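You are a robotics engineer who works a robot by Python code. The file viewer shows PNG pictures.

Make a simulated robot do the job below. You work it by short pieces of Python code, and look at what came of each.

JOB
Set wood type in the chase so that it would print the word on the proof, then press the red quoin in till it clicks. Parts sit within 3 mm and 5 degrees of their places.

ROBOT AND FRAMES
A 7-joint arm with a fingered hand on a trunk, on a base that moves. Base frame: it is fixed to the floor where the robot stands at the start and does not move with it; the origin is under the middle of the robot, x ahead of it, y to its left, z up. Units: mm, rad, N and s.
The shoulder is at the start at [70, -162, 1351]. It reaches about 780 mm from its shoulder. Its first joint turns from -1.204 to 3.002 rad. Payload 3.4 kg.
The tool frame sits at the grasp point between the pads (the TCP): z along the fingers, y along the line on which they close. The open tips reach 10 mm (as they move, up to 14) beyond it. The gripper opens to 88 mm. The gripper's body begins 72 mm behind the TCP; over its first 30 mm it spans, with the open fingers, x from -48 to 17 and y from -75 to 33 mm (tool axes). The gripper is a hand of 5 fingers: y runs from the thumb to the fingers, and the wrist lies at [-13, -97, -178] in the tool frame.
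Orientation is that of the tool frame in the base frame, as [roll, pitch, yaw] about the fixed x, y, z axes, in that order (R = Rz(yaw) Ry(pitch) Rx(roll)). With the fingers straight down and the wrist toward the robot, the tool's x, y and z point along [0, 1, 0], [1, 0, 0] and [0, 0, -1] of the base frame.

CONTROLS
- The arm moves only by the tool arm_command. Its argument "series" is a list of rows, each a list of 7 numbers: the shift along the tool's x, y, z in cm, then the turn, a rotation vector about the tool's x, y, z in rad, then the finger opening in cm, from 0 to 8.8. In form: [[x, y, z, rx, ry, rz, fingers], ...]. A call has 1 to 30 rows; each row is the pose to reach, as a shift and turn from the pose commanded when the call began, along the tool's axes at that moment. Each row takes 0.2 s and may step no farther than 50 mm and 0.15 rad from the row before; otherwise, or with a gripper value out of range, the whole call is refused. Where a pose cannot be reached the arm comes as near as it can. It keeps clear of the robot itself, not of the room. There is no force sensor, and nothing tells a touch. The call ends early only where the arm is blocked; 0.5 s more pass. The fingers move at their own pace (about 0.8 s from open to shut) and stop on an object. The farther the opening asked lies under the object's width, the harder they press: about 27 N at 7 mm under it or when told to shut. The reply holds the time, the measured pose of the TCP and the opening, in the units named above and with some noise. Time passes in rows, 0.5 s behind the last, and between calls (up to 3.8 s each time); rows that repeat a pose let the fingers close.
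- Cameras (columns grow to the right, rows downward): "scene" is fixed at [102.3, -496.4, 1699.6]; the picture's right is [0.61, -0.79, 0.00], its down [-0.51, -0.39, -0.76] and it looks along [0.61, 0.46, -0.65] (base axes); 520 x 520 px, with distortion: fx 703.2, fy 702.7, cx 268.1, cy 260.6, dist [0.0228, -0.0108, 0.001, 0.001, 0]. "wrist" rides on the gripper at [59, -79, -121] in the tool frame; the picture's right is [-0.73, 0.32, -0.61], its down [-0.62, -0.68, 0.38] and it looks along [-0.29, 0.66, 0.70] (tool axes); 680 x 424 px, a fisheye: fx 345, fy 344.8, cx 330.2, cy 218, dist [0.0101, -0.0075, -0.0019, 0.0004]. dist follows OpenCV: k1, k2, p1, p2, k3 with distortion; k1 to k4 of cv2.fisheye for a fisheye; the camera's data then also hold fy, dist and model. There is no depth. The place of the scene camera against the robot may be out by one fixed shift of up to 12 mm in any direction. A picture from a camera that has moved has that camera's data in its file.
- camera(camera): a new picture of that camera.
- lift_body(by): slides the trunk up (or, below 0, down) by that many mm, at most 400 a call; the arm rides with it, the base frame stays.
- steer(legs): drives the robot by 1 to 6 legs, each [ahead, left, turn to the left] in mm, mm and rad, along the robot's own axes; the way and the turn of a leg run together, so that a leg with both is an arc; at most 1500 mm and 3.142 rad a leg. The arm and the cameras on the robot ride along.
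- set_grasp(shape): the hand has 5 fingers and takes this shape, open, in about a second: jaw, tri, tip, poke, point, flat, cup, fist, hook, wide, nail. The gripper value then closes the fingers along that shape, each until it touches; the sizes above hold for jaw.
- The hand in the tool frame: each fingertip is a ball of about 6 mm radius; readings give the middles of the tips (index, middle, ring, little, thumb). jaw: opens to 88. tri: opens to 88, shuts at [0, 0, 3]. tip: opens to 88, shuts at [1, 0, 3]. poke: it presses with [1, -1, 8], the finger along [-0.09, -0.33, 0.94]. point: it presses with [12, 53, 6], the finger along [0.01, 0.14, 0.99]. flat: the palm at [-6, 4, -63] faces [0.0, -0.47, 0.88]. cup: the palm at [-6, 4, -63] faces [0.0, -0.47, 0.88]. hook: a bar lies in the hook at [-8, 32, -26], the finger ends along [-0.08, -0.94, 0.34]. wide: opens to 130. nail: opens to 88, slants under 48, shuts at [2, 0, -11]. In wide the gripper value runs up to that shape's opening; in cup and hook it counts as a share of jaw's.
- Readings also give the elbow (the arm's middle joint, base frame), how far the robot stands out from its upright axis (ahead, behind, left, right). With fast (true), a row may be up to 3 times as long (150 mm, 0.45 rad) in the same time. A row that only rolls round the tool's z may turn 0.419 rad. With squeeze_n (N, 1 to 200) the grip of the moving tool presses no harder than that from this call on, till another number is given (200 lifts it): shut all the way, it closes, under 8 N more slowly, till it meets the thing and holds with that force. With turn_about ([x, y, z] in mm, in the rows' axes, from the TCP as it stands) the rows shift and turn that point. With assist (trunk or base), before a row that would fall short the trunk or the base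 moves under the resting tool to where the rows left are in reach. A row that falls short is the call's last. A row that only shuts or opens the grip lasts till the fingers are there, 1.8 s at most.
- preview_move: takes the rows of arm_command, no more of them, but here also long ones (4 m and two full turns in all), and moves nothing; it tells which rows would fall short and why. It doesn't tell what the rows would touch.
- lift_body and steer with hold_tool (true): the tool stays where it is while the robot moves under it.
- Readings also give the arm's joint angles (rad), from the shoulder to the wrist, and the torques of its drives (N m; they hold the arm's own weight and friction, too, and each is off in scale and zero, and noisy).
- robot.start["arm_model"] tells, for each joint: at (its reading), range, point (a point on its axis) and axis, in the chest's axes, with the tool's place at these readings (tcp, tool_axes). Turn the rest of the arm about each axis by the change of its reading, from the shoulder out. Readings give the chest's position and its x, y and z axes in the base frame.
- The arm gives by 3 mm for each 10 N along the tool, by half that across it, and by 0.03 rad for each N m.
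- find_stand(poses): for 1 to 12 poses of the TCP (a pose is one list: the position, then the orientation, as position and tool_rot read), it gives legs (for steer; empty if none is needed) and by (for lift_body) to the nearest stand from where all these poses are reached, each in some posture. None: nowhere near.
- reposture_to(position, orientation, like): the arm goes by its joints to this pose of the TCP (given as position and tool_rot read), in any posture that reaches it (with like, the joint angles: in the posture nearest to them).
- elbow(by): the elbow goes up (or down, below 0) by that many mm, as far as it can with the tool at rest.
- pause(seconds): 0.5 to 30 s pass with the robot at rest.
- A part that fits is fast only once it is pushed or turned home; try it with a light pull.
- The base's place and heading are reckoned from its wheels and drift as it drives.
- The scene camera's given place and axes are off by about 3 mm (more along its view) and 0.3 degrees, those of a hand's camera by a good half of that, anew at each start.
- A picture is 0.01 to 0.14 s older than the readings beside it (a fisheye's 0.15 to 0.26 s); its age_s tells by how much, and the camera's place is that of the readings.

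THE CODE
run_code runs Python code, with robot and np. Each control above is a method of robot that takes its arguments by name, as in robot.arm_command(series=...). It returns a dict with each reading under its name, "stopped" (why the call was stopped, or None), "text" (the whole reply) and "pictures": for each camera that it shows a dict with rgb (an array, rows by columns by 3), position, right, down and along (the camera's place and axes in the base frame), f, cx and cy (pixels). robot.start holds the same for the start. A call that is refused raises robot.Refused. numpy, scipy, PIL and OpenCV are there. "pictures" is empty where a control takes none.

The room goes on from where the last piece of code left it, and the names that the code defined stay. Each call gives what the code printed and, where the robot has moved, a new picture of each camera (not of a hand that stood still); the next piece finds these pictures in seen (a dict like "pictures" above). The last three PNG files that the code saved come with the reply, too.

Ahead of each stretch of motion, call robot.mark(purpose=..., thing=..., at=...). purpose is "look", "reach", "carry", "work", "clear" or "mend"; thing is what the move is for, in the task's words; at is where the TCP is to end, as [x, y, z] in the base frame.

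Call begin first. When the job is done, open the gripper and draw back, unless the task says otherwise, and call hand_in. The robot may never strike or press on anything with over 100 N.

Request:
begin()

```text
The code runs in /workdir/runs/start0.
clock: 0.0
position: [317.2, -398.2, 1113.8]
tool_rot: [-3.14, -0.002, 1.572]
width: 87.7
shape: jaw
fingertips: [[5.2, 49.6, 1.7], [-9.0, 50.2, 3.5], [-22.6, 50.5, 0.3], [-36.6, 48.9, -16.5], [0.0, -50.2, 1.4]]
joint angles: [0.705, 2.012, -1.25, 2.272, 1.011, -0.414, 0.744]
joint torques: [2.23, 10.81, 5.04, -0.26, -0.05, 0.48, -0.01]
elbow: [7.6, -452.6, 1437.1]
trunk travel left (down, up): [-837.0, 103.0]
robot x, y, heading: [0.8, 1.8, 0.003]
stands out: [381.0, 261.0, 261.0, 518.0]
chest position: [-0.8, -3.0, 1350.3]
chest axes: [[1.0, 0.0, 0.0004], [0.0, 1.0, 0.0024], [-0.0004, -0.0024, 1.0]]
at 0 s; pictures: scene, wrist
```

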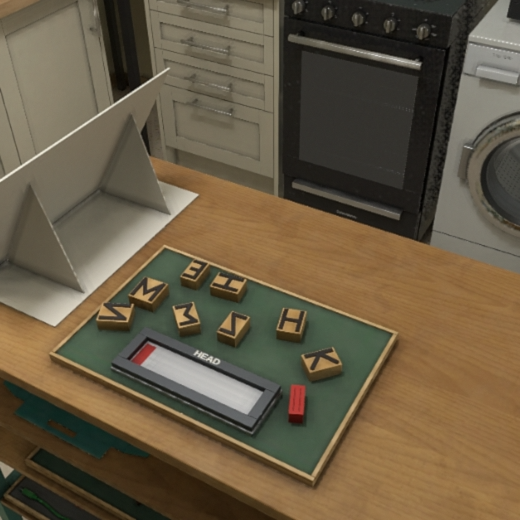

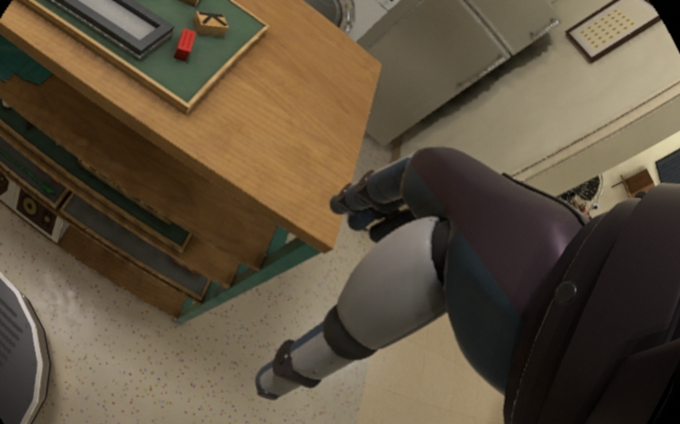

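```python
import numpy as np, cv2, json
from PIL import Image
s=robot.start
for k,v in s.items():
    if k!='pictures': print(k,':',v)
for c,p in s['pictures'].items():
    print(c,{k:v for k,v in p.items() if k!='rgb'})
im=s['pictures']['scene']['rgb']
Image.fromarray(im).crop((30,220,420,500)).resize((1560,1120),Image.LANCZOS).save('a.png')
Image.fromarray(im).resize((1300,1300),Image.LANCZOS).save('b.png')
```

```text
stopped : None
text : clock: 0.0
position: [317.2, -398.2, 1113.8]
tool_rot: [-3.14, -0.002, 1.572]
width: 87.7
shape: jaw
fingertips: [[5.2, 49.6, 1.7], [-9.0, 50.2, 3.5], [-22.6, 50.5, 0.3], [-36.6, 48.9, -16.5], [0.0, -50.2, 1.4]]
joint angles: [0.705, 2.012, -1.25, 2.272, 1.011, -0.414, 0.744]
joint torques: [2.23, 10.81, 5.04, -0.26, -0.05, 0.48, -0.01]
elbow: [7.6, -452.6, 1437.1]
trunk travel left (down, up): [-837.0, 103.0]
robot x, y, heading: [0.8, 1.8, 0.003]
stands out: [381.0, 261.0, 261.0, 518.0]
chest position: [-0.8, -3.0, 1350.3]
chest axes: [[1.0, 0.0, 0.0004], [0.0, 1.0, 0.0024], [-0.0004, -0.0024, 1.0]]
clock : 0.0
position : [317.2, -398.2, 1113.8]
tool_rot : [-3.14, -0.002, 1.572]
width : 87.7
shape : jaw
fingertips : [[5.2, 49.6, 1.7], [-9.0, 50.2, 3.5], [-22.6, 50.5, 0.3], [-36.6, 48.9, -16.5], [0.0, -50.2, 1.4]]
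joint angles : [0.705, 2.012, -1.25, 2.272, 1.011, -0.414, 0.744]
joint torques : [2.23, 10.81, 5.04, -0.26, -0.05, 0.48, -0.01]
elbow : [7.6, -452.6, 1437.1]
trunk travel left (down, up) : [-837.0, 103.0]
robot x, y, heading : [0.8, 1.8, 0.003]
stands out : [381.0, 261.0, 261.0, 518.0]
chest position : [-0.8, -3.0, 1350.3]
chest axes : [[1.0, 0.0, 0.0004], [0.0, 1.0, 0.0024], [-0.0004, -0.0024, 1.0]]
arm_model : {'at': [0.70476, 2.01254, -1.24983, 2.27242, 1.0102, -0.41452, 0.74368], 'range': [[-1.15192, 2.96706], [-0.40143, 2.56563], [-2.56563, 2.56563], [0.03491, 2.51327], [-2.86234, 2.86234], [-1.41372, 1.41372], [-3.00197, 3.00197]], 'point': [[70.5, -91.9, 0.2], [70.5, -158.4, 0.4], [44.8, -242.1, 30.7], [7.7, -449.1, 88.9], [82.0, -453.5, 41.5], [221.6, -405.1, -56.9], [254.7, -405.2, -100.9]], 'axis': [[0.0, -1.0, 0.0024], [-0.762, -0.0016, -0.6476], [-0.2768, -0.9032, 0.3279], [0.5384, 0.1368, 0.8315], [0.7866, 0.2723, -0.5542], [0.5423, -0.7339, 0.409], [0.6011, -0.0013, -0.7992]], 'slides': [False, False, False, False, False, False, False], 'tcp': [318.3, -392.9, -234.9], 'tool_axes': [[-0.0016, 1.0, -0.0028], [1.0, 0.0016, -0.0009], [-0.0009, -0.0028, -1.0]]}
scene {'position': array([ 102.3, -496.4, 1699.6]), 'right': array([ 0.6082, -0.7938,  0.    ]), 'down': array([-0.5136, -0.3935, -0.7625]), 'along': array([ 0.6053,  0.4638, -0.647 ]), 'f': 703.2, 'cx': 268.1, 'cy': 260.6, 'fy': 702.7, 'dist': array([ 0.0228, -0.0108,  0.001 ,  0.001 ,  0.    ]), 'model': 'radial', 'age_s': 0.078}
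wrist {'position': array([ 238.3, -339.1, 1236.7]), 'right': array([ 0.3259, -0.7272,  0.6041]), 'down': array([-0.6795, -0.6245, -0.3852]), 'along': array([ 0.6574, -0.2849, -0.6976]), 'f': 345.0, 'cx': 330.2, 'cy': 218.0, 'fy': 344.8, 'dist': array([ 0.0101, -0.0075, -0.0019,  0.0004]), 'model': 'fisheye', 'age_s': 0.207}
at 0 s; pictures: a.png, b.png
```

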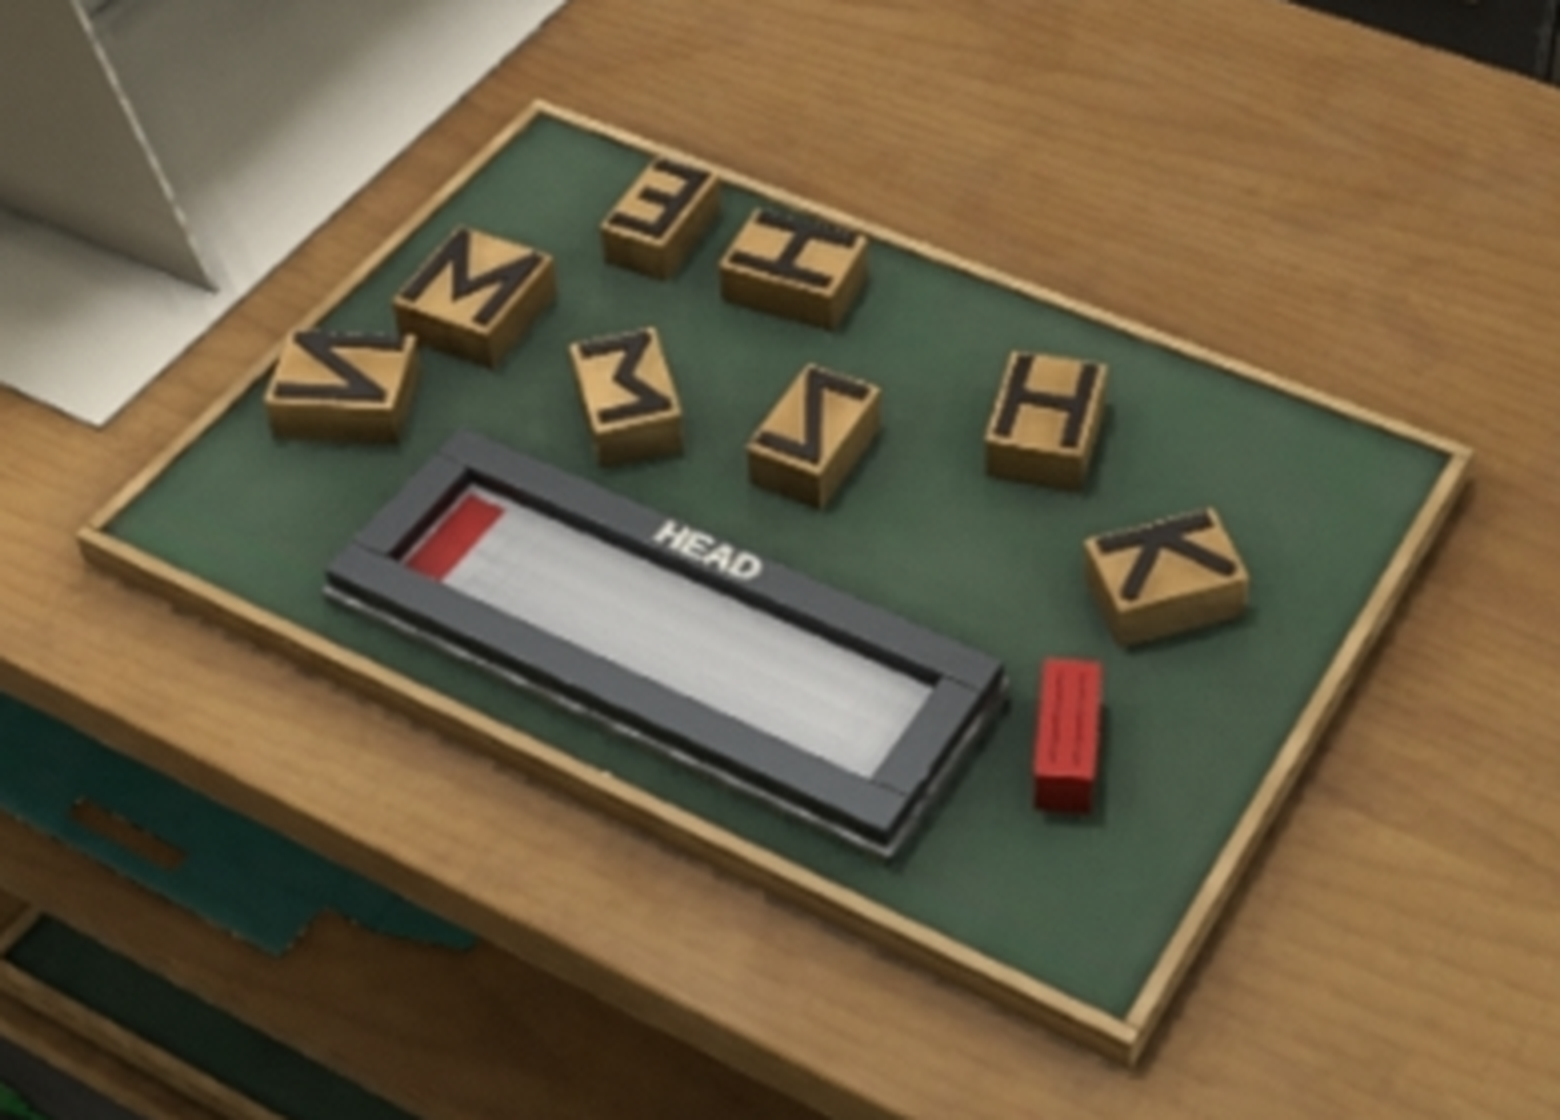

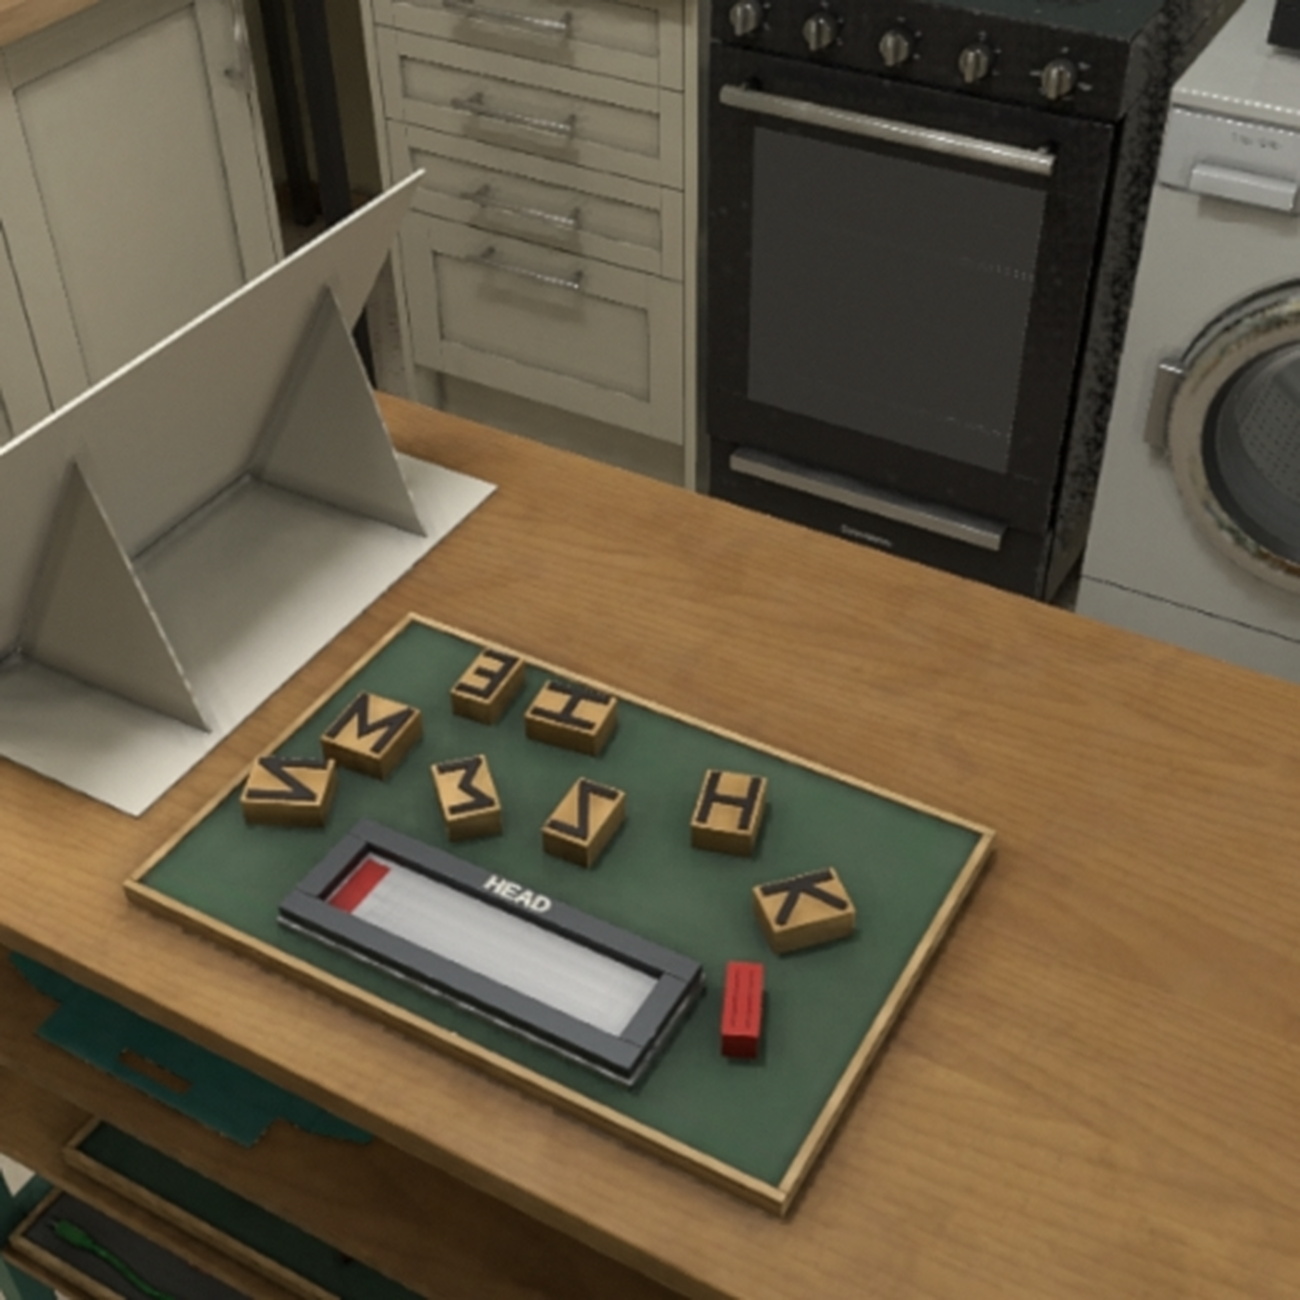

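```python
from scipy.spatial.transform import Rotation as Rot
def Kof(p): return np.array([[p['f'],0,p['cx']],[0,p['fy'],p['cy']],[0,0,1.]])
def Rc(p): return np.array([p['right'],p['down'],p['along']]).T
def ray(p,uv):
    uv=np.array(uv,float).reshape(-1,1,2)
    if p['model']=='fisheye': n=cv2.fisheye.undistortPoints(uv,Kof(p),np.array(p['dist'],float))
    else: n=cv2.undistortPoints(uv,Kof(p),np.array(p['dist'],float))
    n=n.reshape(-1,2); d=np.c_[n,np.ones(len(n))]@Rc(p).T
    return d/np.linalg.norm(d,axis=1,keepdims=True)
def proj(p,X):
    X=np.array(X,float).reshape(-1,3); c=(X-p['position'])@Rc(p)
    if p['model']=='fisheye':
        r=np.hypot(c[:,0],c[:,1]); th=np.arctan2(r,c[:,2]); k=p['dist']
        td=th*(1+k[0]*th**2+k[1]*th**4+k[2]*th**6+k[3]*th**8)
        r=np.maximum(r,1e-9)
        return np.c_[p['f']*td*c[:,0]/r+p['cx'],p['fy']*td*c[:,1]/r+p['cy']]
    return cv2.projectPoints(c.reshape(-1,1,3),np.zeros(3),np.zeros(3),Kof(p),np.array(p['dist'],float))[0].reshape(-1,2)
def onz(p,uv,z):
    d=ray(p,uv); t=(z-p['position'][2])/d[:,2]; return p['position']+d*t[:,None]
def tri(obs):
    A=np.zeros((3,3));b=np.zeros(3)
    for p,uv in obs:
        d=ray(p,uv)[0]; M=np.eye(3)-np.outer(d,d); A+=M; b+=M@p['position']
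    X=np.linalg.solve(A,b)
    return X,[np.round(proj(p,X)[0]-np.array(uv),1) for p,uv in obs]
S0=s['pictures']['scene'];W0=s['pictures']['wrist']
def zoom(p,box,k,name,grid=0):
    im=Image.fromarray(p['rgb'] if isinstance(p,dict) else p).crop(box); im=im.resize((im.width*k,im.height*k),Image.BICUBIC)
    a=np.array(im)
    if grid:
        for x in range((box[0]//grid+1)*grid,box[2],grid):
            X=int((x-box[0]+.5)*k); cv2.line(a,(X,0),(X,12),(255,255,0),1); cv2.putText(a,str(x),(X+2,24),0,0.45,(255,255,0),1)
        for y in range((box[1]//grid+1)*grid,box[3],grid):
            Y=int((y-box[1]+.5)*k); cv2.line(a,(0,Y),(12,Y),(255,255,0),1); cv2.putText(a,str(y),(14,Y+4),0,0.45,(255,255,0),1)
    Image.fromarray(a).save(name)
zoom(W0,(0,0,300,130),5,'a.png',20)
```

```text
at 0 s; pictures: a.png
```

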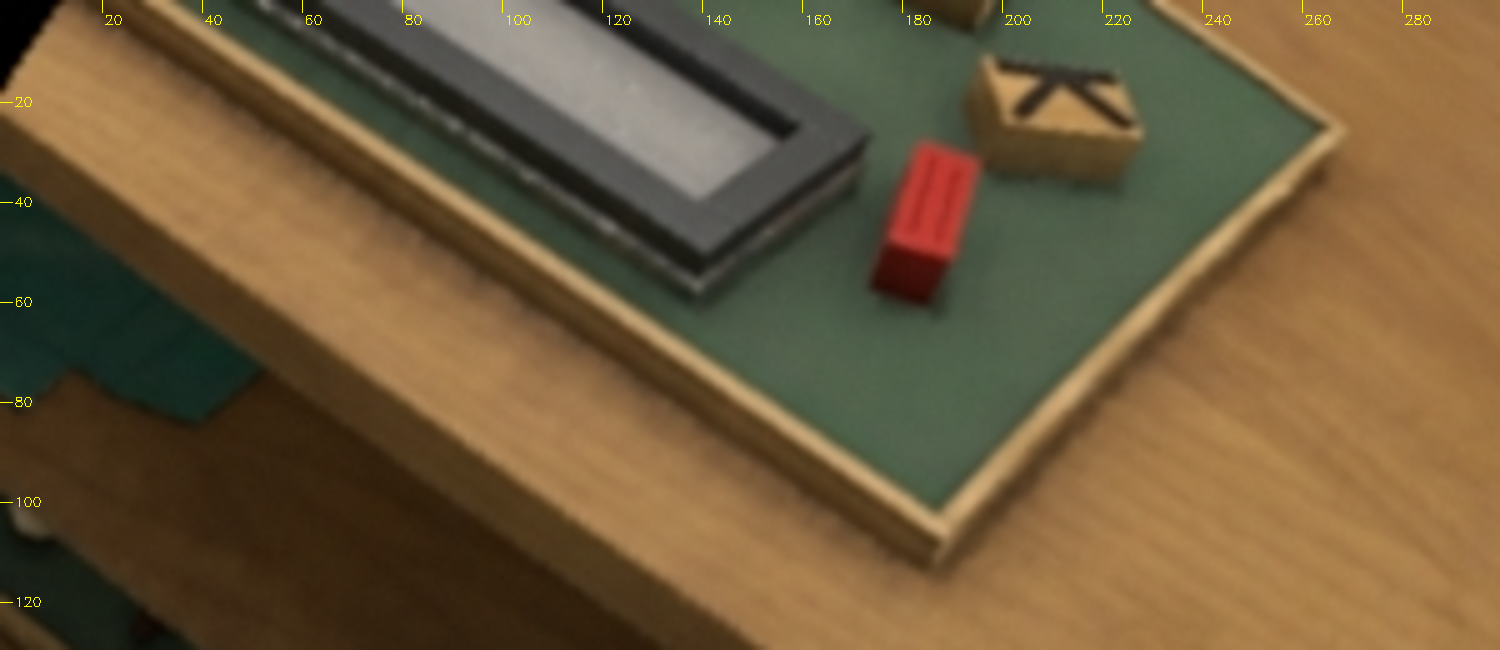

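```python
def sc(x,y): return (30+x/4-.5,220+y/4-.5)
def wr(x,y): return (x/5-.5,y/5-.5)
pairs={'tray near right top':(sc(1137,1040),wr(945,537)),'tray far right top':(sc(1473,452),wr(1347,128)),
'chase near right top':(sc(886,833),wr(706,256)),'chase far right':(sc(1003,664),wr(873,135)),
'quoin a':(sc(1044,659),wr(920,141)),'quoin b':(sc(1102,661),wr(982,156)),'quoin c':(sc(1094,778),wr(950,257)),'quoin d':(sc(1035,775),wr(886,241))}
for k,(a,b) in pairs.items():
    X,e=tri([(S0,a),(W0,b)]); print(k,X.round(1),e)
```

```text
tray near right top [ 541.5 -232.9  899.7] [array([-0.4, -0.4]), array([0.3, 0.4])]
tray far right top [ 835.6 -189.9  900.1] [array([-0.2, -0.2]), array([0.1, 0.1])]
chase near right top [ 544.9 -129.2  917.9] [array([0.5, 0.1]), array([-0.4, -0.3])]
chase far right [ 627.5 -116.5  916.6] [array([0.5, 0.1]), array([-0.4, -0.3])]
quoin a [ 636.8 -127.7  918.5] [array([0.4, 0.1]), array([-0.3, -0.3])]
quoin b [ 646.6 -145.1  921.2] [array([ 0.1, -0. ]), array([-0. , -0.1])]
quoin c [ 604.9 -170.7  918.9] [array([-0.3, -0.2]), array([0.2, 0.2])]
quoin d [ 594.8 -153.9  917.2] [array([0.1, 0. ]), array([-0.1, -0.1])]
at 0 s; pictures: none, as the robot has not moved
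```

```python
def topview(p,z,x0,x1,y0,y1,k=3,name=None,grid=50):
    xs=np.arange(x1,x0,-1/k); ys=np.arange(y1,y0,-1/k)
    Y,X=np.meshgrid(ys,xs); P=np.c_[X.ravel(),Y.ravel(),np.full(X.size,z)]
    uv=proj(p,P).reshape(*X.shape,2).astype(np.float32)
    a=cv2.remap(p['rgb'],uv[...,0],uv[...,1],cv2.INTER_CUBIC)
    if grid:
        a=a.copy()
        for x in range(int(np.ceil(x0/grid)*grid),int(x1),grid):
            r=int((x1-x)*k); cv2.line(a,(0,r),(15,r),(255,255,0),1); cv2.putText(a,str(x),(16,r+4),0,0.45,(255,255,0),1)
        for y in range(int(np.ceil(y0/grid)*grid),int(y1),grid):
            c=int((y1-y)*k); cv2.line(a,(c,0),(c,15),(255,255,0),1); cv2.putText(a,str(y),(c+2,28),0,0.45,(255,255,0),1)
    if name: Image.fromarray(a).save(name)
    return a
topview(S0,918,420,900,-300,300,2,'a.png')
for z in (890,900):
  print(z)
  for n,uv in dict(tNL=sc(80,535),tFL=sc(537,99),tFR=sc(1473,452),tNR=sc(1137,1040),stand_near=(137/2.5,814/2.5),stand_far=(497/2.5,487/2.5),rib1=(210/2.5,731/2.5),rib2=(425/2.5,535/2.5),rib2in=(248/2.5,478/2.5),rib1in=(20/2.5,655/2.5),edge1=(0,930/2.5),edge2=(715/2.5,520),edgef=(380/2.5,390/2.5),edgef2=(520,680/2.5)).items(): print(n,onz(S0,uv,z).round(0))
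for z in (1000,1050,1100,1150): print(z,onz(S0,[(424/2.5,172/2.5),(0,450/2.5),(328/2.5,287/2.5),(76/2.5,460/2.5)],z).round(0).tolist())
```

```text
890
tNL [[480. 217. 890.]]
tFL [[780. 264. 890.]]
tFR [[ 845. -186.  890.]]
tNR [[ 547. -230.  890.]]
stand_near [[524. 257. 890.]]
stand_far [[937. 318. 890.]]
rib1 [[605. 280. 890.]]
rib2 [[855. 319. 890.]]
rib2in [[825. 485. 890.]]
rib1in [[577. 448. 890.]]
edge1 [[411. 246. 890.]]
edge2 [[ 479. -235.  890.]]
edgef [[984. 495. 890.]]
edgef2 [[1102. -282.  890.]]
900
tNL [[476. 208. 900.]]
tFL [[772. 254. 900.]]
tFR [[ 836. -190.  900.]]
tNR [[ 541. -234.  900.]]
stand_near [[519. 248. 900.]]
stand_far [[927. 308. 900.]]
rib1 [[599. 271. 900.]]
rib2 [[846. 309. 900.]]
rib2in [[816. 473. 900.]]
rib1in [[571. 436. 900.]]
edge1 [[408. 237. 900.]]
edge2 [[ 475. -238.  900.]]
edgef [[974. 483. 900.]]
edgef2 [[1090. -285.  900.]]
1000 [[1154.0, 591.0, 1000.0], [643.0, 517.0, 1000.0], [952.0, 505.0, 1000.0], [668.0, 465.0, 1000.0]]
1050 [[1079.0, 513.0, 1050.0], [605.0, 445.0, 1050.0], [891.0, 434.0, 1050.0], [628.0, 396.0, 1050.0]]
1100 [[1004.0, 435.0, 1100.0], [566.0, 372.0, 1100.0], [830.0, 362.0, 1100.0], [587.0, 327.0, 1100.0]]
1150 [[929.0, 358.0, 1150.0], [527.0, 300.0, 1150.0], [769.0, 290.0, 1150.0], [547.0, 259.0, 1150.0]]
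at 0 s; pictures: a.png
```

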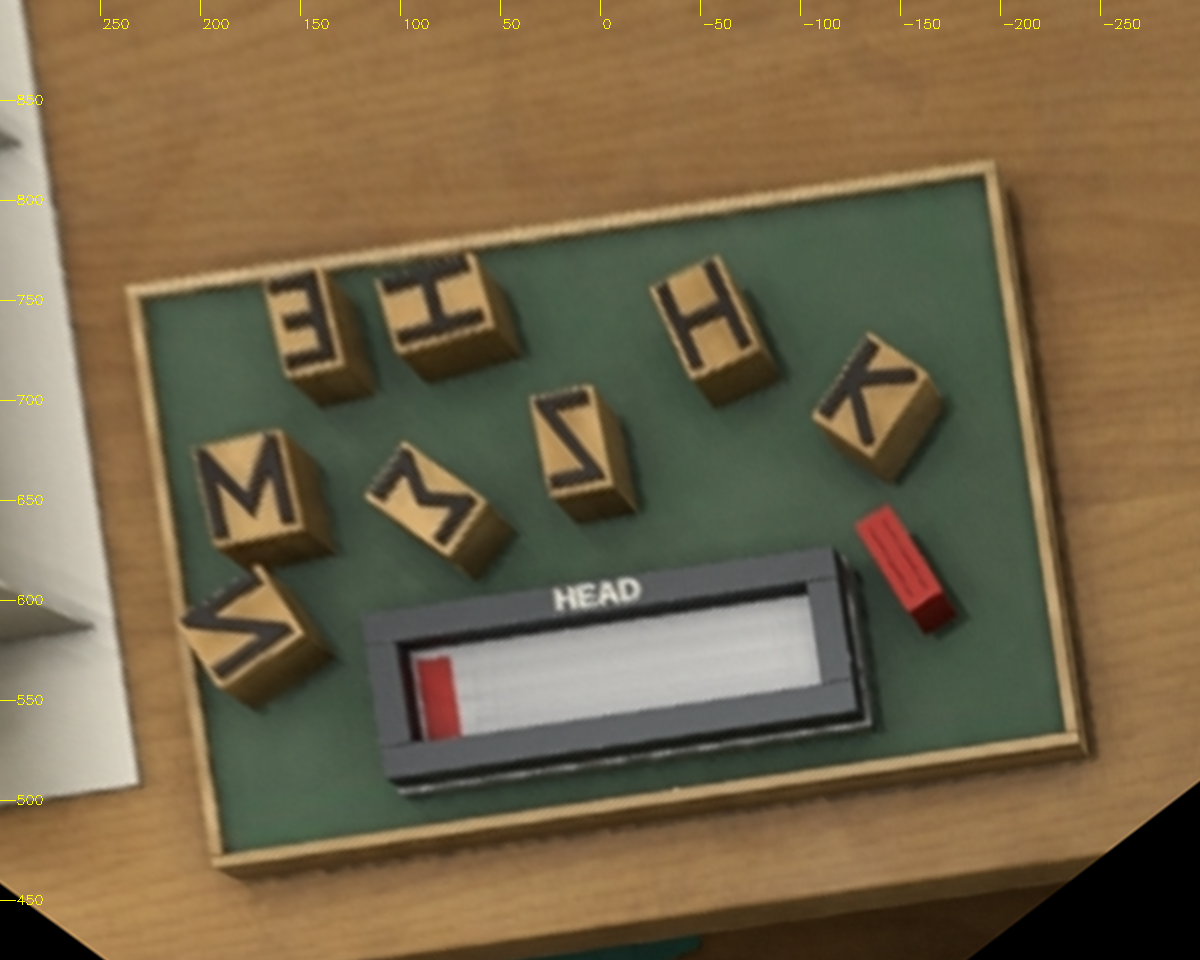

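```python
am=s['arm_model']; Q0=np.array(am['at']); RG=np.array(am['range']); AP=np.array(am['point']); AX=np.array(am['axis']); AX/=np.linalg.norm(AX,axis=1,keepdims=True)
T0p=np.array(am['tcp']); T0R=np.array(am['tool_axes']).T
def rod(a,t):
    K=np.array([[0,-a[2],a[1]],[a[2],0,-a[0]],[-a[1],a[0],0]]); return np.eye(3)+np.sin(t)*K+(1-np.cos(t))*K@K
def fk(q):
    R=np.eye(3);t=np.zeros(3);ps=[];ax=[]
    for i in range(7):
        ps.append(R@AP[i]+t);ax.append(R@AX[i])
        Ri=rod(AX[i],q[i]-Q0[i]); t=R@(AP[i]-Ri@AP[i])+t; R=R@Ri
    return R@T0p+t,R@T0R,np.array(ps),np.array(ax)
def Rz(a): return rod([0,0,1],a)
def down(yawdeg,pitch=0,roll=0):
    return Rz(np.radians(yawdeg))@np.array([[0,1,0],[1,0,0],[0,0,-1.]]).T@rod([1,0,0],np.radians(pitch))@rod([0,1,0],np.radians(roll))
def ik(p,R,q,it=60,mar=0.08):
    q=np.array(q,float)
    for _ in range(it):
        P,Rr,ps,ax=fk(q)
        e=np.r_[(p-P)/300,Rot.from_matrix(R@Rr.T).as_rotvec()]
        if np.linalg.norm(e)<1e-3: break
        J=np.r_[np.cross(ax,P-ps).T/300,ax.T]
        w=np.ones(7)
        for k in range(3):
            Jw=J*w; dq=w*(Jw.T@np.linalg.solve(Jw@Jw.T+2e-3*np.eye(6),e))
            bad=((q<=RG[:,0]+mar+1e-6)&(dq<0))|((q>=RG[:,1]-mar-1e-6)&(dq>0))
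            if not bad.any(): break
            w[bad]=0
        dq*=min(1,0.4/max(np.abs(dq).max(),1e-9)); q=np.clip(q+dq,RG[:,0]+mar,RG[:,1]-mar)
    return q,np.linalg.norm(e)
print(fk(Q0)[0],fk(Q0)[1].round(2))
TH=np.radians(8.6)
def uv2xy(u,v): return (Rz(TH)@[u,v,0])[:2]
def xy2uv(x,y): return (Rz(-TH)@[x,y,0])[:2]
# shelves / table legs in the wrist view
zoom(W0,(0,0,400,424),3,'a.png',20)
print(onz(W0,[(0,22),(150,129),(331,251),(380,65)],888).round(0), [xy2uv(*p[:2]).round(0) for p in onz(W0,[(0,22),(150,129),(331,251),(380,65)],888)])
print([xy2uv(*p[:2]).round(0) for p in onz(W0,[(178,322),(48,370),(0,270)],0)])
```

```text
[ 318.3 -392.9 -234.9] [[-0.  1. -0.]
 [ 1.  0. -0.]
 [-0. -0. -1.]]
[[ 442.   83.  888.]
 [ 484. -219.  888.]
 [ 520. -504.  888.]
 [1097. -422.  888.]] [array([450.,  16.]), array([ 446., -289.]), array([ 439., -576.]), array([1021., -581.])]
[array([ 459., -567.]), array([  90., -225.]), array([281.,  82.])]
at 0 s; pictures: a.png
```

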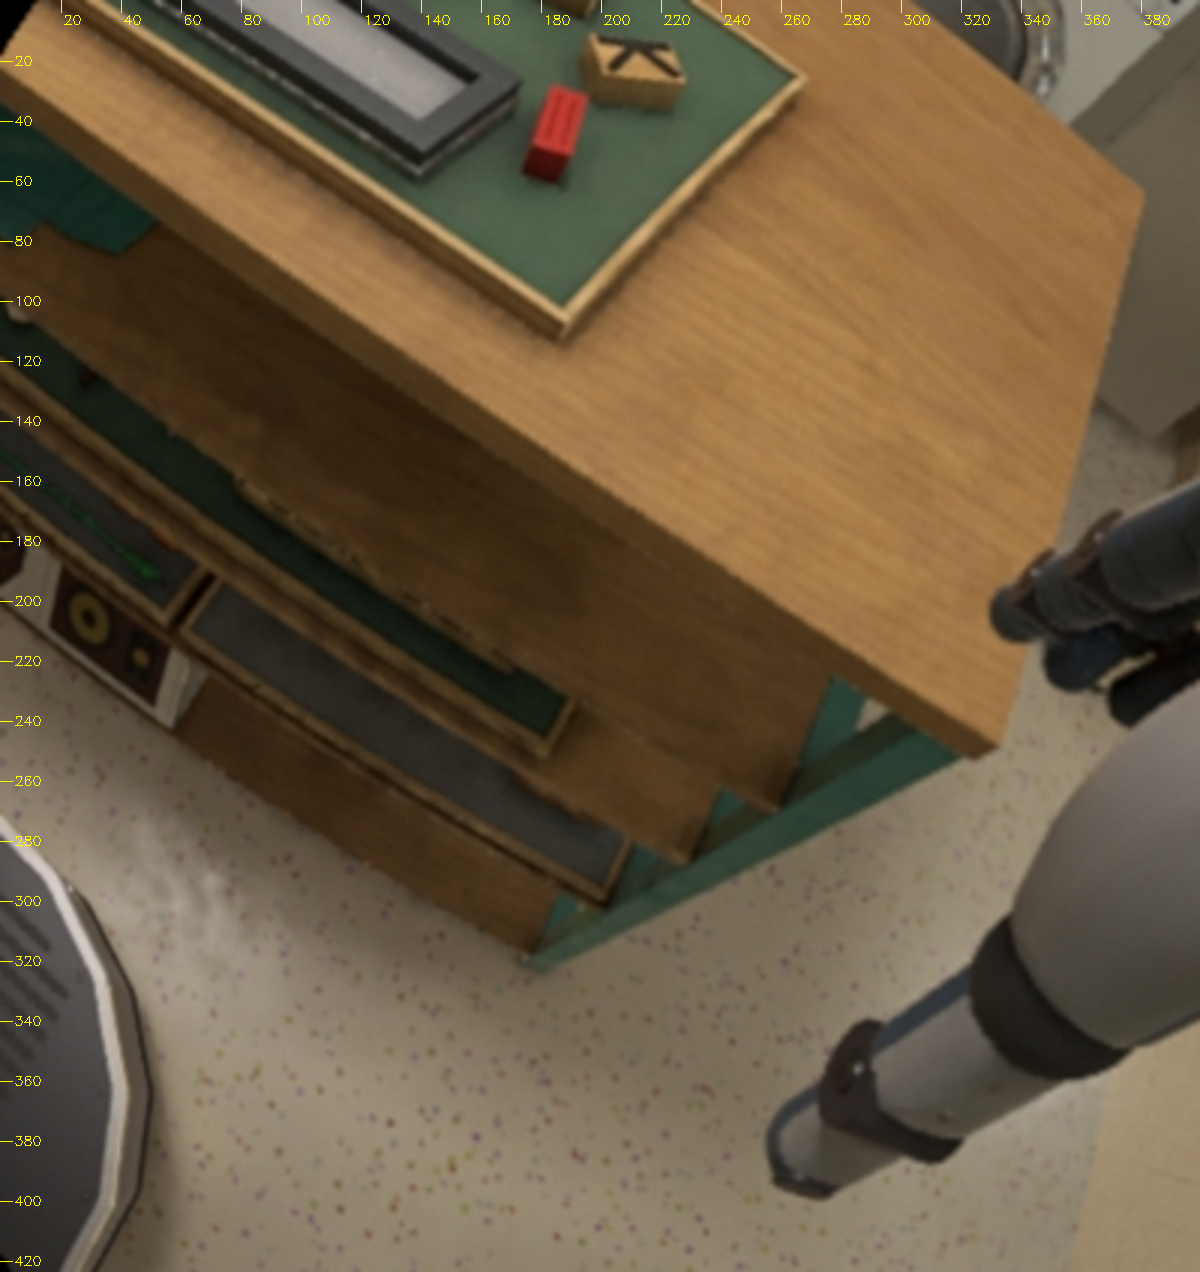

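```python
import time
def tochest(p,R,st):
    bx,by,h,cz=st; Rb=Rz(h); return Rb.T@(np.array(p)-[bx,by,cz]),Rb.T@R
cand={'S':((645,90,915),50),'K145':((705,-135,915),145),'H3':((740,-50,915),25),'N-51':((580,175,915),-51),'N129':((580,175,915),129),'H2_105':((750,85,915),105),'H2_-75':((750,85,915),-75),
'Q':((615,-150,915),30),'pR':((565,-90,920),8.6),'pL':((540,85,920),8.6)}
rng=np.random.default_rng(0)
seeds=[Q0,[0.9,1.2,-1.2,1.2,0.5,0,0],[1.5,1.2,-1.5,1.0,0,0,0],[1.2,0.8,-0.5,1.2,0,0.5,-1.0],[1.2,1.6,-1.5,1.0,1.0,0.5,1.5]]
def reach(p,R,st):
    pc,Rcc=tochest(p,R,st); best=(None,9)
    for sd in seeds:
        q,e=ik(pc,Rcc,sd,it=40)
        if e<best[1]: best=(q,e)
        if e<2e-3: break
    return best
t=time.time()
for h in (8.6,35,60):
  for v in (-100,50,150):
    for cz in (1250,1350):
        st=(*uv2xy(145,v),np.radians(h),cz)
        print(h,v,cz,' '.join(f"{k}:{reach(p,down(y),st)[1]*300:.0f}" for k,(p,y) in cand.items()))
print(time.time()-t)
```

```text
8.6 -100 1250 S:0 K145:15 H3:0 N-51:75 N129:0 H2_105:27 H2_-75:65 Q:0 pR:0 pL:0
8.6 -100 1350 S:0 K145:27 H3:0 N-51:78 N129:6 H2_105:56 H2_-75:80 Q:0 pR:0 pL:0
8.6 50 1250 S:0 K145:47 H3:0 N-51:0 N129:0 H2_105:9 H2_-75:14 Q:0 pR:0 pL:0
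8.6 50 1350 S:0 K145:53 H3:0 N-51:0 N129:0 H2_105:43 H2_-75:25 Q:0 pR:0 pL:0
8.6 150 1250 S:0 K145:78 H3:0 N-51:0 N129:0 H2_105:19 H2_-75:0 Q:0 pR:0 pL:0
8.6 150 1350 S:0 K145:83 H3:0 N-51:0 N129:0 H2_105:54 H2_-75:8 Q:0 pR:0 pL:0
35 -100 1250 S:0 K145:0 H3:0 N-51:1 N129:0 H2_105:0 H2_-75:0 Q:0 pR:25 pL:1
35 -100 1350 S:0 K145:0 H3:0 N-51:0 N129:0 H2_105:0 H2_-75:14 Q:0 pR:0 pL:0
35 50 1250 S:0 K145:31 H3:0 N-51:22 N129:0 H2_105:0 H2_-75:3 Q:0 pR:0 pL:24
35 50 1350 S:0 K145:27 H3:0 N-51:20 N129:0 H2_105:0 H2_-75:0 Q:0 pR:0 pL:0
35 150 1250 S:0 K145:69 H3:0 N-51:39 N129:0 H2_105:0 H2_-75:0 Q:0 pR:0 pL:20
35 150 1350 S:0 K145:63 H3:0 N-51:21 N129:0 H2_105:10 H2_-75:0 Q:0 pR:0 pL:0
60 -100 1250 S:0 K145:0 H3:0 N-51:30 N129:0 H2_105:0 H2_-75:0 Q:0 pR:45 pL:48
60 -100 1350 S:0 K145:0 H3:0 N-51:22 N129:0 H2_105:0 H2_-75:0 Q:0 pR:0 pL:0
60 50 1250 S:0 K145:24 H3:0 N-51:47 N129:0 H2_105:0 H2_-75:0 Q:0 pR:0 pL:49
60 50 1350 S:0 K145:31 H3:0 N-51:44 N129:0 H2_105:0 H2_-75:0 Q:0 pR:0 pL:0
60 150 1250 S:0 K145:65 H3:0 N-51:30 N129:0 H2_105:0 H2_-75:0 Q:0 pR:0 pL:18
60 150 1350 S:0 K145:74 H3:0 N-51:17 N129:0 H2_105:5 H2_-75:0 Q:0 pR:0 pL:0
8.434645175933838
at 0 s; pictures: none, as the robot has not moved
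```

```python
from scipy.optimize import minimize, least_squares
# hand camera in tool frame
def rpy2R(r): return Rot.from_euler('xyz',r).as_matrix()
Rt0=rpy2R(s['tool_rot']); CAMP=Rt0.T@(W0['position']-np.array(s['position'])); CAMR=Rt0.T@Rc(W0)
print(CAMP.round(1),CAMR.T.round(3))
def camat(p,R):
    c=dict(W0); c['position']=np.array(p)+R@CAMP; M=R@CAMR; c['right'],c['down'],c['along']=M.T; return c
def L(u,v,z): return np.r_[uv2xy(u,v),z]
pc=L(765,286,1020); pu=L(1,0,0); pw=L(0,-0.47,0.88); pn=L(0,0.88,0.47)
def world(q,st):
    P,R,ps,ax=fk(q); Rb=Rz(st[2]); o=np.array([st[0],st[1],st[3]]); return Rb@P+o,Rb@R,ps@Rb.T+o
def lookcost(q,st,pr=False):
    P,R,ps=world(q,st); c=camat(P,R)
    U=proj(c,[pc,pc+pu*10,pc+pw*10]); sv=np.linalg.svd((U[1:]-U[0])/10)[1]
    front=(c['position']-pc)@pn
    cost=-sv[1]*np.sign(front)*10+((U[0]-[240,150])**2).sum()/80**2
    pts=np.array([P,P+R@[0,60,0],P+R@[0,-55,0],c['position'],ps[5]])
    cost+=(np.maximum(0,1260-pts[:,2])**2).sum()/30**2
    cost+=max(0,0.45-q[3])**2*30+0.02*((q-Q0)**2).sum()
    ec=fk(q)[2][3]; cost+=max(0,ec[1]+120)**2/40**2*(ec[0]<300)
    if pr: print('sv',sv.round(2),'px',U[0].round(),'cam',np.r_[xy2uv(*c['position'][:2]),c['position'][2]].round(),'q',q.round(2),'P',P.round(),Rot.from_matrix(R).as_euler('xyz').round(2),'elbow',ec.round())
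    return cost
for h,v in ((35,-80),(45,-80),(45,-30),(55,-60)):
    st=(*uv2xy(145,v),np.radians(h),1350)
    best=None
    for sd in ([1.7,0.3,-1.2,0.8,0.5,0,0],[1.7,1.6,-1.5,1.0,1.0,0.5,0.5],[1.5,0,0,1.0,0,0,0],[2.4,2.0,-1.5,0.6,1,0,0]):
        r=minimize(lookcost,sd,args=(st,),bounds=list(zip(RG[:,0]+.1,RG[:,1]-.1)),method='L-BFGS-B')
        if best is None or r.fun<best.fun: best=r
    print(h,v,best.fun.round(2)); lookcost(best.x,st,True)
```

```text
[  59.4  -79.  -122.7] [[-0.726  0.324 -0.606]
 [-0.624 -0.68   0.385]
 [-0.287  0.658  0.696]]
35 -80 -3.77
sv [0.81 0.42] px [246. 170.] cam [ 598.  327. 1416.] q [ 2.16 -0.3  -2.46  0.82  2.37 -1.31  1.67] P [ 569.  358. 1271.] [-2.84 -0.08  1.32] elbow [324. -49. 142.]
45 -80 -4.03
sv [0.79 0.45] px [257. 168.] cam [ 600.  351. 1420.] q [ 2.18 -0.14 -2.47  0.96  2.3  -1.31  2.01] P [ 556.  386. 1271.] [-2.82 -0.14  1.12] elbow [332. -96. 155.]
45 -30 -4.41
sv [0.8  0.49] px [259. 167.] cam [ 612.  372. 1418.] q [ 2.23 -0.06 -2.47  1.1   2.29 -1.31  2.09] P [ 559.  404. 1271.] [-2.81 -0.11  1.04] elbow [ 327. -120.  170.]
55 -60 -4.29
sv [0.79 0.48] px [266. 156.] cam [ 627.  363. 1429.] q [ 2.22  0.12 -2.47  1.13  2.24 -1.31  2.36] P [ 559.  415. 1276.] [-2.71 -0.18  0.83] elbow [ 330. -176.  169.]
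at 0 s; pictures: none, as the robot has not moved
```

```python
def margin(p,R,st):
    pc_,Rcc=tochest(p,R,st); best=-1;bq=None
    def f(q):
        P,Rr,_,_=fk(q); m=np.minimum(q-RG[:,0],RG[:,1]-q)
        return np.r_[(P-pc_)/2,Rot.from_matrix(Rcc@Rr.T).as_rotvec()*150,np.maximum(0,0.7-m)**2*3]
    for sd in seeds[:1]+seeds[2:3]+seeds[4:5]:
        q,e=ik(pc_,Rcc,sd,it=30)
        r=least_squares(f,q,bounds=(RG[:,0],RG[:,1]),max_nfev=15)
        m=np.minimum(r.x-RG[:,0],RG[:,1]-r.x).min() if np.linalg.norm(r.fun[:6])<1 else -np.linalg.norm(r.fun[:6])/100
        if m>best: best=m;bq=r.x
    return best,bq
c2={k:cand[k] for k in ('K145','N-51','N129','H2_105','H2_-75','pR','pL')}; c2['pRup']=((565,-90,990),8.6); c2['Kup']=((705,-135,990),145)
t=time.time()
for h,u,v,cz in ((30,145,-120,1350),(40,145,-80,1350),(40,145,-130,1350),(40,125,-130,1350),(50,145,-120,1350),(40,145,-130,1400),(30,145,-170,1350)):
        st=(*uv2xy(u,v),np.radians(h),cz)
        print(h,u,v,cz,' '.join(f"{k}:{margin(p,down(y),st)[0]:.2f}" for k,(p,y) in c2.items()))
print(time.time()-t)
print(robot.find_stand(poses=[list(p)+list(Rot.from_matrix(down(y)).as_euler('xyz')) for k,(p,y) in cand.items() if k not in('N-51','H2_-75')])['text'])
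```

```text
30 145 -120 1350 K145:0.14 N-51:0.00 N129:0.51 H2_105:-0.04 H2_-75:-0.17 pR:0.02 pL:0.10 pRup:0.00 Kup:0.15
40 145 -80 1350 K145:0.15 N-51:0.07 N129:0.68 H2_105:0.57 H2_-75:0.19 pR:0.13 pL:0.11 pRup:0.03 Kup:0.13
40 145 -130 1350 K145:0.23 N-51:0.03 N129:0.69 H2_105:0.53 H2_-75:-0.08 pR:0.00 pL:0.09 pRup:-0.04 Kup:0.19
40 125 -130 1350 K145:0.12 N-51:0.02 N129:0.65 H2_105:-0.03 H2_-75:-0.14 pR:0.06 pL:0.10 pRup:0.00 Kup:0.13
50 145 -120 1350 K145:0.26 N-51:0.08 N129:0.68 H2_105:0.67 H2_-75:0.22 pR:0.10 pL:0.00 pRup:-0.03 Kup:0.19
40 145 -130 1400 K145:0.15 N-51:0.03 N129:0.58 H2_105:-0.06 H2_-75:-0.18 pR:0.11 pL:0.21 pRup:-0.01 Kup:0.23
30 145 -170 1350 K145:0.19 N-51:-0.11 N129:0.44 H2_105:-0.09 H2_-75:-0.28 pR:0.05 pL:0.11 pRup:0.00 Kup:0.20
9.98262071609497
legs: [[150.0, 0.0, 0.0], [0.0, 0.0, 0.524]]
by: -100.0
at 0 s; pictures: scene, wrist
```

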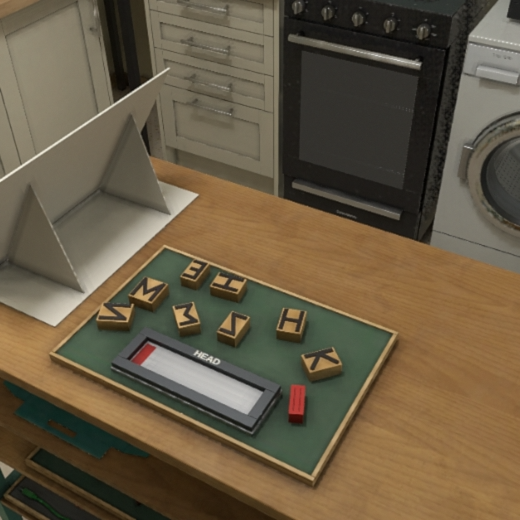

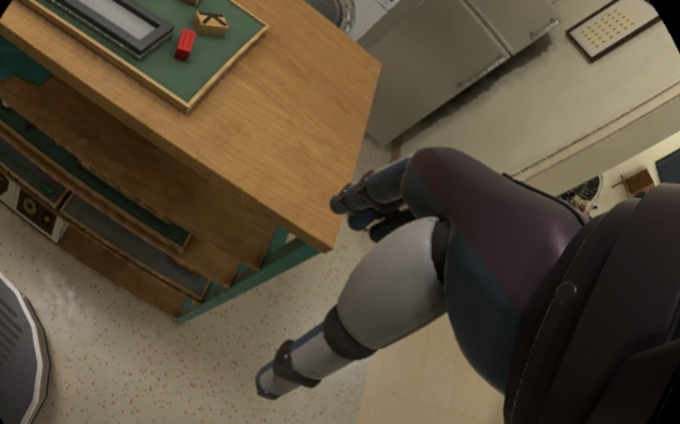

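```python
for h,u,v,cz in ((30,148,-22,1250),(40,145,-80,1350),(40,145,-80,1420),(25,145,-80,1350)):
    st=(*uv2xy(u,v),np.radians(h),cz); print(h,u,v,cz)
    for k,(p,y) in c2.items():
        m,q=margin(p,down(y),st); P,R,ps=world(q,st); print('  ',k,round(m,2),q.round(2),'elbow',ps[3].round())
```

```text
30 148 -22 1250
   K145 0.0 [ 1.55  1.02 -2.3   0.97 -0.58  1.41  0.74] elbow [ 572. -229. 1229.]
   N-51 0.07 [ 1.77 -0.02 -2.47  1.61  1.64 -1.31  2.93] elbow [ 543.   73. 1291.]
   N129 0.62 [ 1.4   0.68 -1.87  1.56 -1.06  0.79  1.97] elbow [ 595. -126. 1199.]
   H2_105 0.5 [ 1.43  0.74 -1.98  0.98 -0.62  0.92  1.64] elbow [ 594. -143. 1206.]
   H2_-75 0.0 [ 1.61  0.25 -2.44  0.99  1.72 -1.41  2.53] elbow [5.82e+02 1.00e+00 1.24e+03]
   pR 0.01 [ 1.16  1.51 -1.97  2.5   0.16 -1.21  1.81] elbow [ 476. -348. 1222.]
   pL 0.0 [ 1.74  0.45 -2.52  2.37  0.57 -1.41  2.61] elbow [ 596.  -62. 1277.]
   pRup -0.16 [ 0.01  1.68 -0.54  2.51  0.53 -1.11  1.64] elbow [ 465. -357. 1271.]
   Kup -0.05 [ 1.94  1.07 -2.57  1.18 -0.56  1.41  0.85] elbow [ 560. -249. 1287.]
40 145 -80 1350
   K145 0.15 [ 1.17  1.01 -2.15  0.81 -0.46  1.26  0.64] elbow [ 597. -219. 1265.]
   N-51 0.07 [ 1.43  0.04 -2.41  1.25  1.51 -1.34  2.9 ] elbow [ 539.   67. 1286.]
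   N129 0.68 [ 1.19  0.64 -1.88  1.3   2.17 -0.64 -1.35] elbow [ 601. -101. 1244.]
   H2_105 0.57 [ 1.17  0.68 -1.93  0.69 -0.44  0.85  1.43] elbow [ 601. -117. 1240.]
   H2_-75 0.19 [ 1.16 -0.16  1.88  0.46 -2.41 -1.22  1.99] elbow [ 511.   64. 1220.]
   pR 0.13 [ 0.37  1.28 -1.43  2.25 -0.09 -1.28  2.04] elbow [ 531. -326. 1246.]
   pL 0.11 [-0.2  -0.19 -0.08  2.06  2.62  1.31 -2.62] elbow [ 250. -109. 1047.]
   pRup 0.03 [ 0.81  1.43 -1.77  2.48  0.06 -1.36  2.03] elbow [ 542. -334. 1298.]
   Kup 0.13 [ 1.46  1.19 -2.19  1.1  -0.63  1.29  0.84] elbow [ 593. -261. 1319.]
40 145 -80 1420
   K145 -0.04 [ 0.87  0.72 -2.14  0.24 -0.23  1.41  0.45] elbow [ 569. -161. 1250.]
   N-51 0.08 [ 1.18 -0.   -2.33  0.92  1.37 -1.33  2.79] elbow [ 510.   62. 1283.]
   N129 0.62 [ 0.87  0.51 -1.49  0.98  1.95 -0.8  -1.49] elbow [ 559.  -90. 1239.]
   H2_105 -0.08 [ 0.99  0.43 -2.2   0.21  0.03  0.97  1.18] elbow [ 560.  -66. 1248.]
   H2_-75 -0.13 [ 0.92 -0.02  0.72  0.2   1.86  1.31 -1.03] elbow [ 517.   24. 1250.]
   pR 0.26 [ 0.05  1.1  -1.14  1.99 -0.2  -1.15  1.97] elbow [ 497. -323. 1259.]
   pL 0.26 [-0.19 -0.03 -0.18  1.81 -0.51 -1.15  0.8 ] elbow [ 278. -143. 1112.]
   pRup 0.13 [ 0.37  1.28 -1.43  2.25 -0.09 -1.28  2.04] elbow [ 531. -326. 1316.]
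   Kup 0.16 [ 1.19  1.03 -2.15  0.83 -0.47  1.26  0.65] elbow [ 597. -222. 1340.]
25 145 -80 1350
   K145 0.0 [ 1.2   0.59 -2.19  0.49 -0.46  1.41  0.64] elbow [ 573. -206. 1237.]
   N-51 0.0 [ 1.33 -0.28 -2.37  0.93  1.48 -1.41  2.69] elbow [ 495.   40. 1259.]
   N129 0.62 [ 1.19  0.25 -1.88  1.02  2.21 -0.79 -1.45] elbow [ 562.  -99. 1229.]
   H2_105 -0.06 [ 1.15  0.19 -2.03  0.21 -0.38  1.05  1.37] elbow [ 551.  -84. 1214.]
   H2_-75 -0.14 [ 1.18 -0.15 -2.27  0.2   1.57 -1.4   2.28] elbow [ 505.    5. 1218.]
   pR 0.12 [ 0.97  1.01 -1.97  2.18  0.04 -1.3   2.  ] elbow [ 524. -334. 1236.]
   pL 0.11 [-0.11 -0.21 -0.33  1.92  2.58  1.3  -2.62] elbow [ 250. -109. 1049.]
   pRup 0.04 [ 1.32  1.06 -2.18  2.39  0.19 -1.38  2.02] elbow [ 542. -337. 1293.]
   Kup 0.07 [ 1.47  0.77 -2.24  0.91 -0.55  1.35  0.82] elbow [ 582. -254. 1309.]
at 0 s; pictures: none, as the robot has not moved
```

```python
CMD=[np.array(s['position']),rpy2R(s['tool_rot'])]
def rowsto(wps,base=None):
    p0,R0=base or CMD
    return [list(np.round(np.r_[R0.T@(np.array(p)-p0)/10,Rot.from_matrix(R0.T@R).as_rotvec(),w/10],4)) for p,R,w in wps]
def asnow(p,R,st):
    pc_,Rcc=tochest(p,R,st); return pc_+[0,0,1350.3],Rcc
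def pv(st,seq):
    wps=[(*asnow(p,down(y) if np.isscalar(y) else y,st),60) for p,y in seq]
    r=robot.preview_move(series=[[float(x) for x in r] for r in rowsto(wps)]); return r
st=(*uv2xy(145,-80),np.radians(40),1350)
seq=[((645,90,980),50),((645,90,915),50),((645,90,970),50),((565,-90,970),8.6),((565,-90,920),8.6),((565,-90,970),8.6),((650,-120,970),80),((705,-135,970),145),((705,-135,912),145),((705,-135,970),145),((650,-120,970),80),((560,-50,970),8.6),((560,-50,920),8.6),((560,-50,970),8.6),((750,85,970),105),((750,85,912),105),((750,85,970),105),((545,60,970),8.6),((545,60,920),8.6),((540,90,970),8.6),((540,90,915),8.6)]
r=pv(st,seq); print(r['text']); print([k for k in r])
```

```text
would fall short: row 12, 14, 15, 18 (row 12: joint 6 at its end (1 is at the shoulder); short by 6.0 mm and 0.052 rad; another posture of the arm reaches the last pose; with assist the robot looks for a place from which the rows are in reach)
fingertips at the last pose, as now bent (base frame): [[435.0, -154.0, 914.0], [428.0, -167.0, 913.0], [421.0, -179.0, 916.0], [413.0, -189.0, 932.0], [348.0, -107.0, 914.0]]
['stopped', 'text', 'would fall short', 'fingertips at the last pose, as now bent (base frame)', 'pictures']
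at 0 s; pictures: scene, wrist
```

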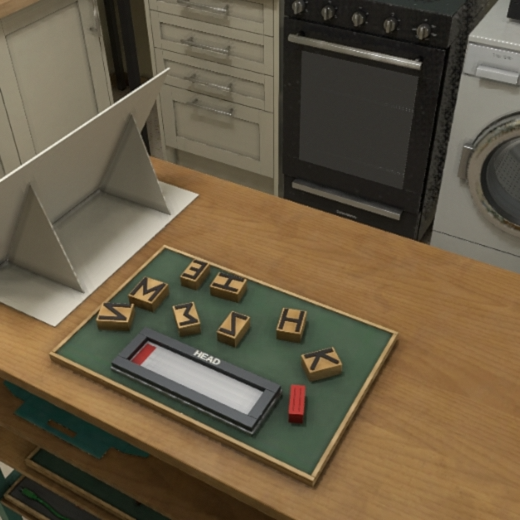

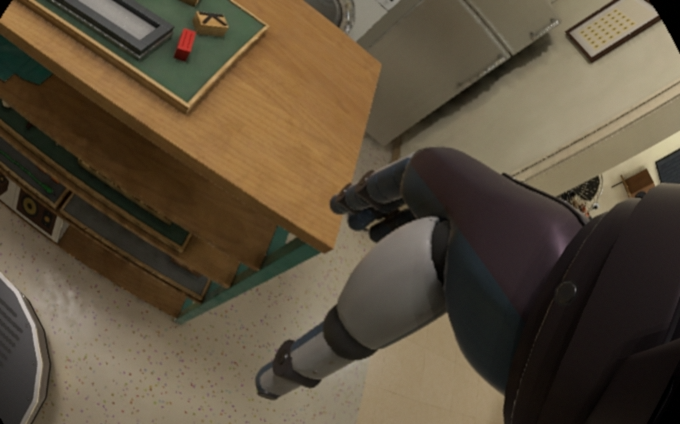

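```python
seq=[((645,90,980),50),((645,90,912),50),((645,90,960),50),((565,-90,960),8.6),((565,-90,920),8.6),((565,-90,960),8.6),((705,-135,960),145),((705,-135,912),145),((705,-135,960),145),((560,-50,960),8.6),((560,-50,920),8.6),((560,-50,960),8.6),((750,85,960),105),((750,85,912),105),((750,85,960),105),((545,60,960),8.6),((545,60,920),8.6),((540,90,980),8.6),((540,90,915),8.6)]
for h,u,v,cz in ((40,145,-80,1380),(40,145,-50,1380),(45,145,-50,1380),(50,145,-50,1400),(50,145,-80,1400),(35,150,-80,1380),(30,150,-80,1350),(60,145,-50,1420),(45,130,-70,1370)):
    st=(*uv2xy(u,v),np.radians(h),cz)
    print(h,u,v,cz,pv(st,seq)['would fall short'][:170])
```

```text
Traceback (most recent call last):
  File "code11", line 5, in <module>
    print(h,u,v,cz,pv(st,seq)['would fall short'][:170])
                   ~~~~~~~~~~^^^^^^^^^^^^^^^^^^^^
KeyError: 'would fall short'
at 0 s; pictures: scene, wrist
```

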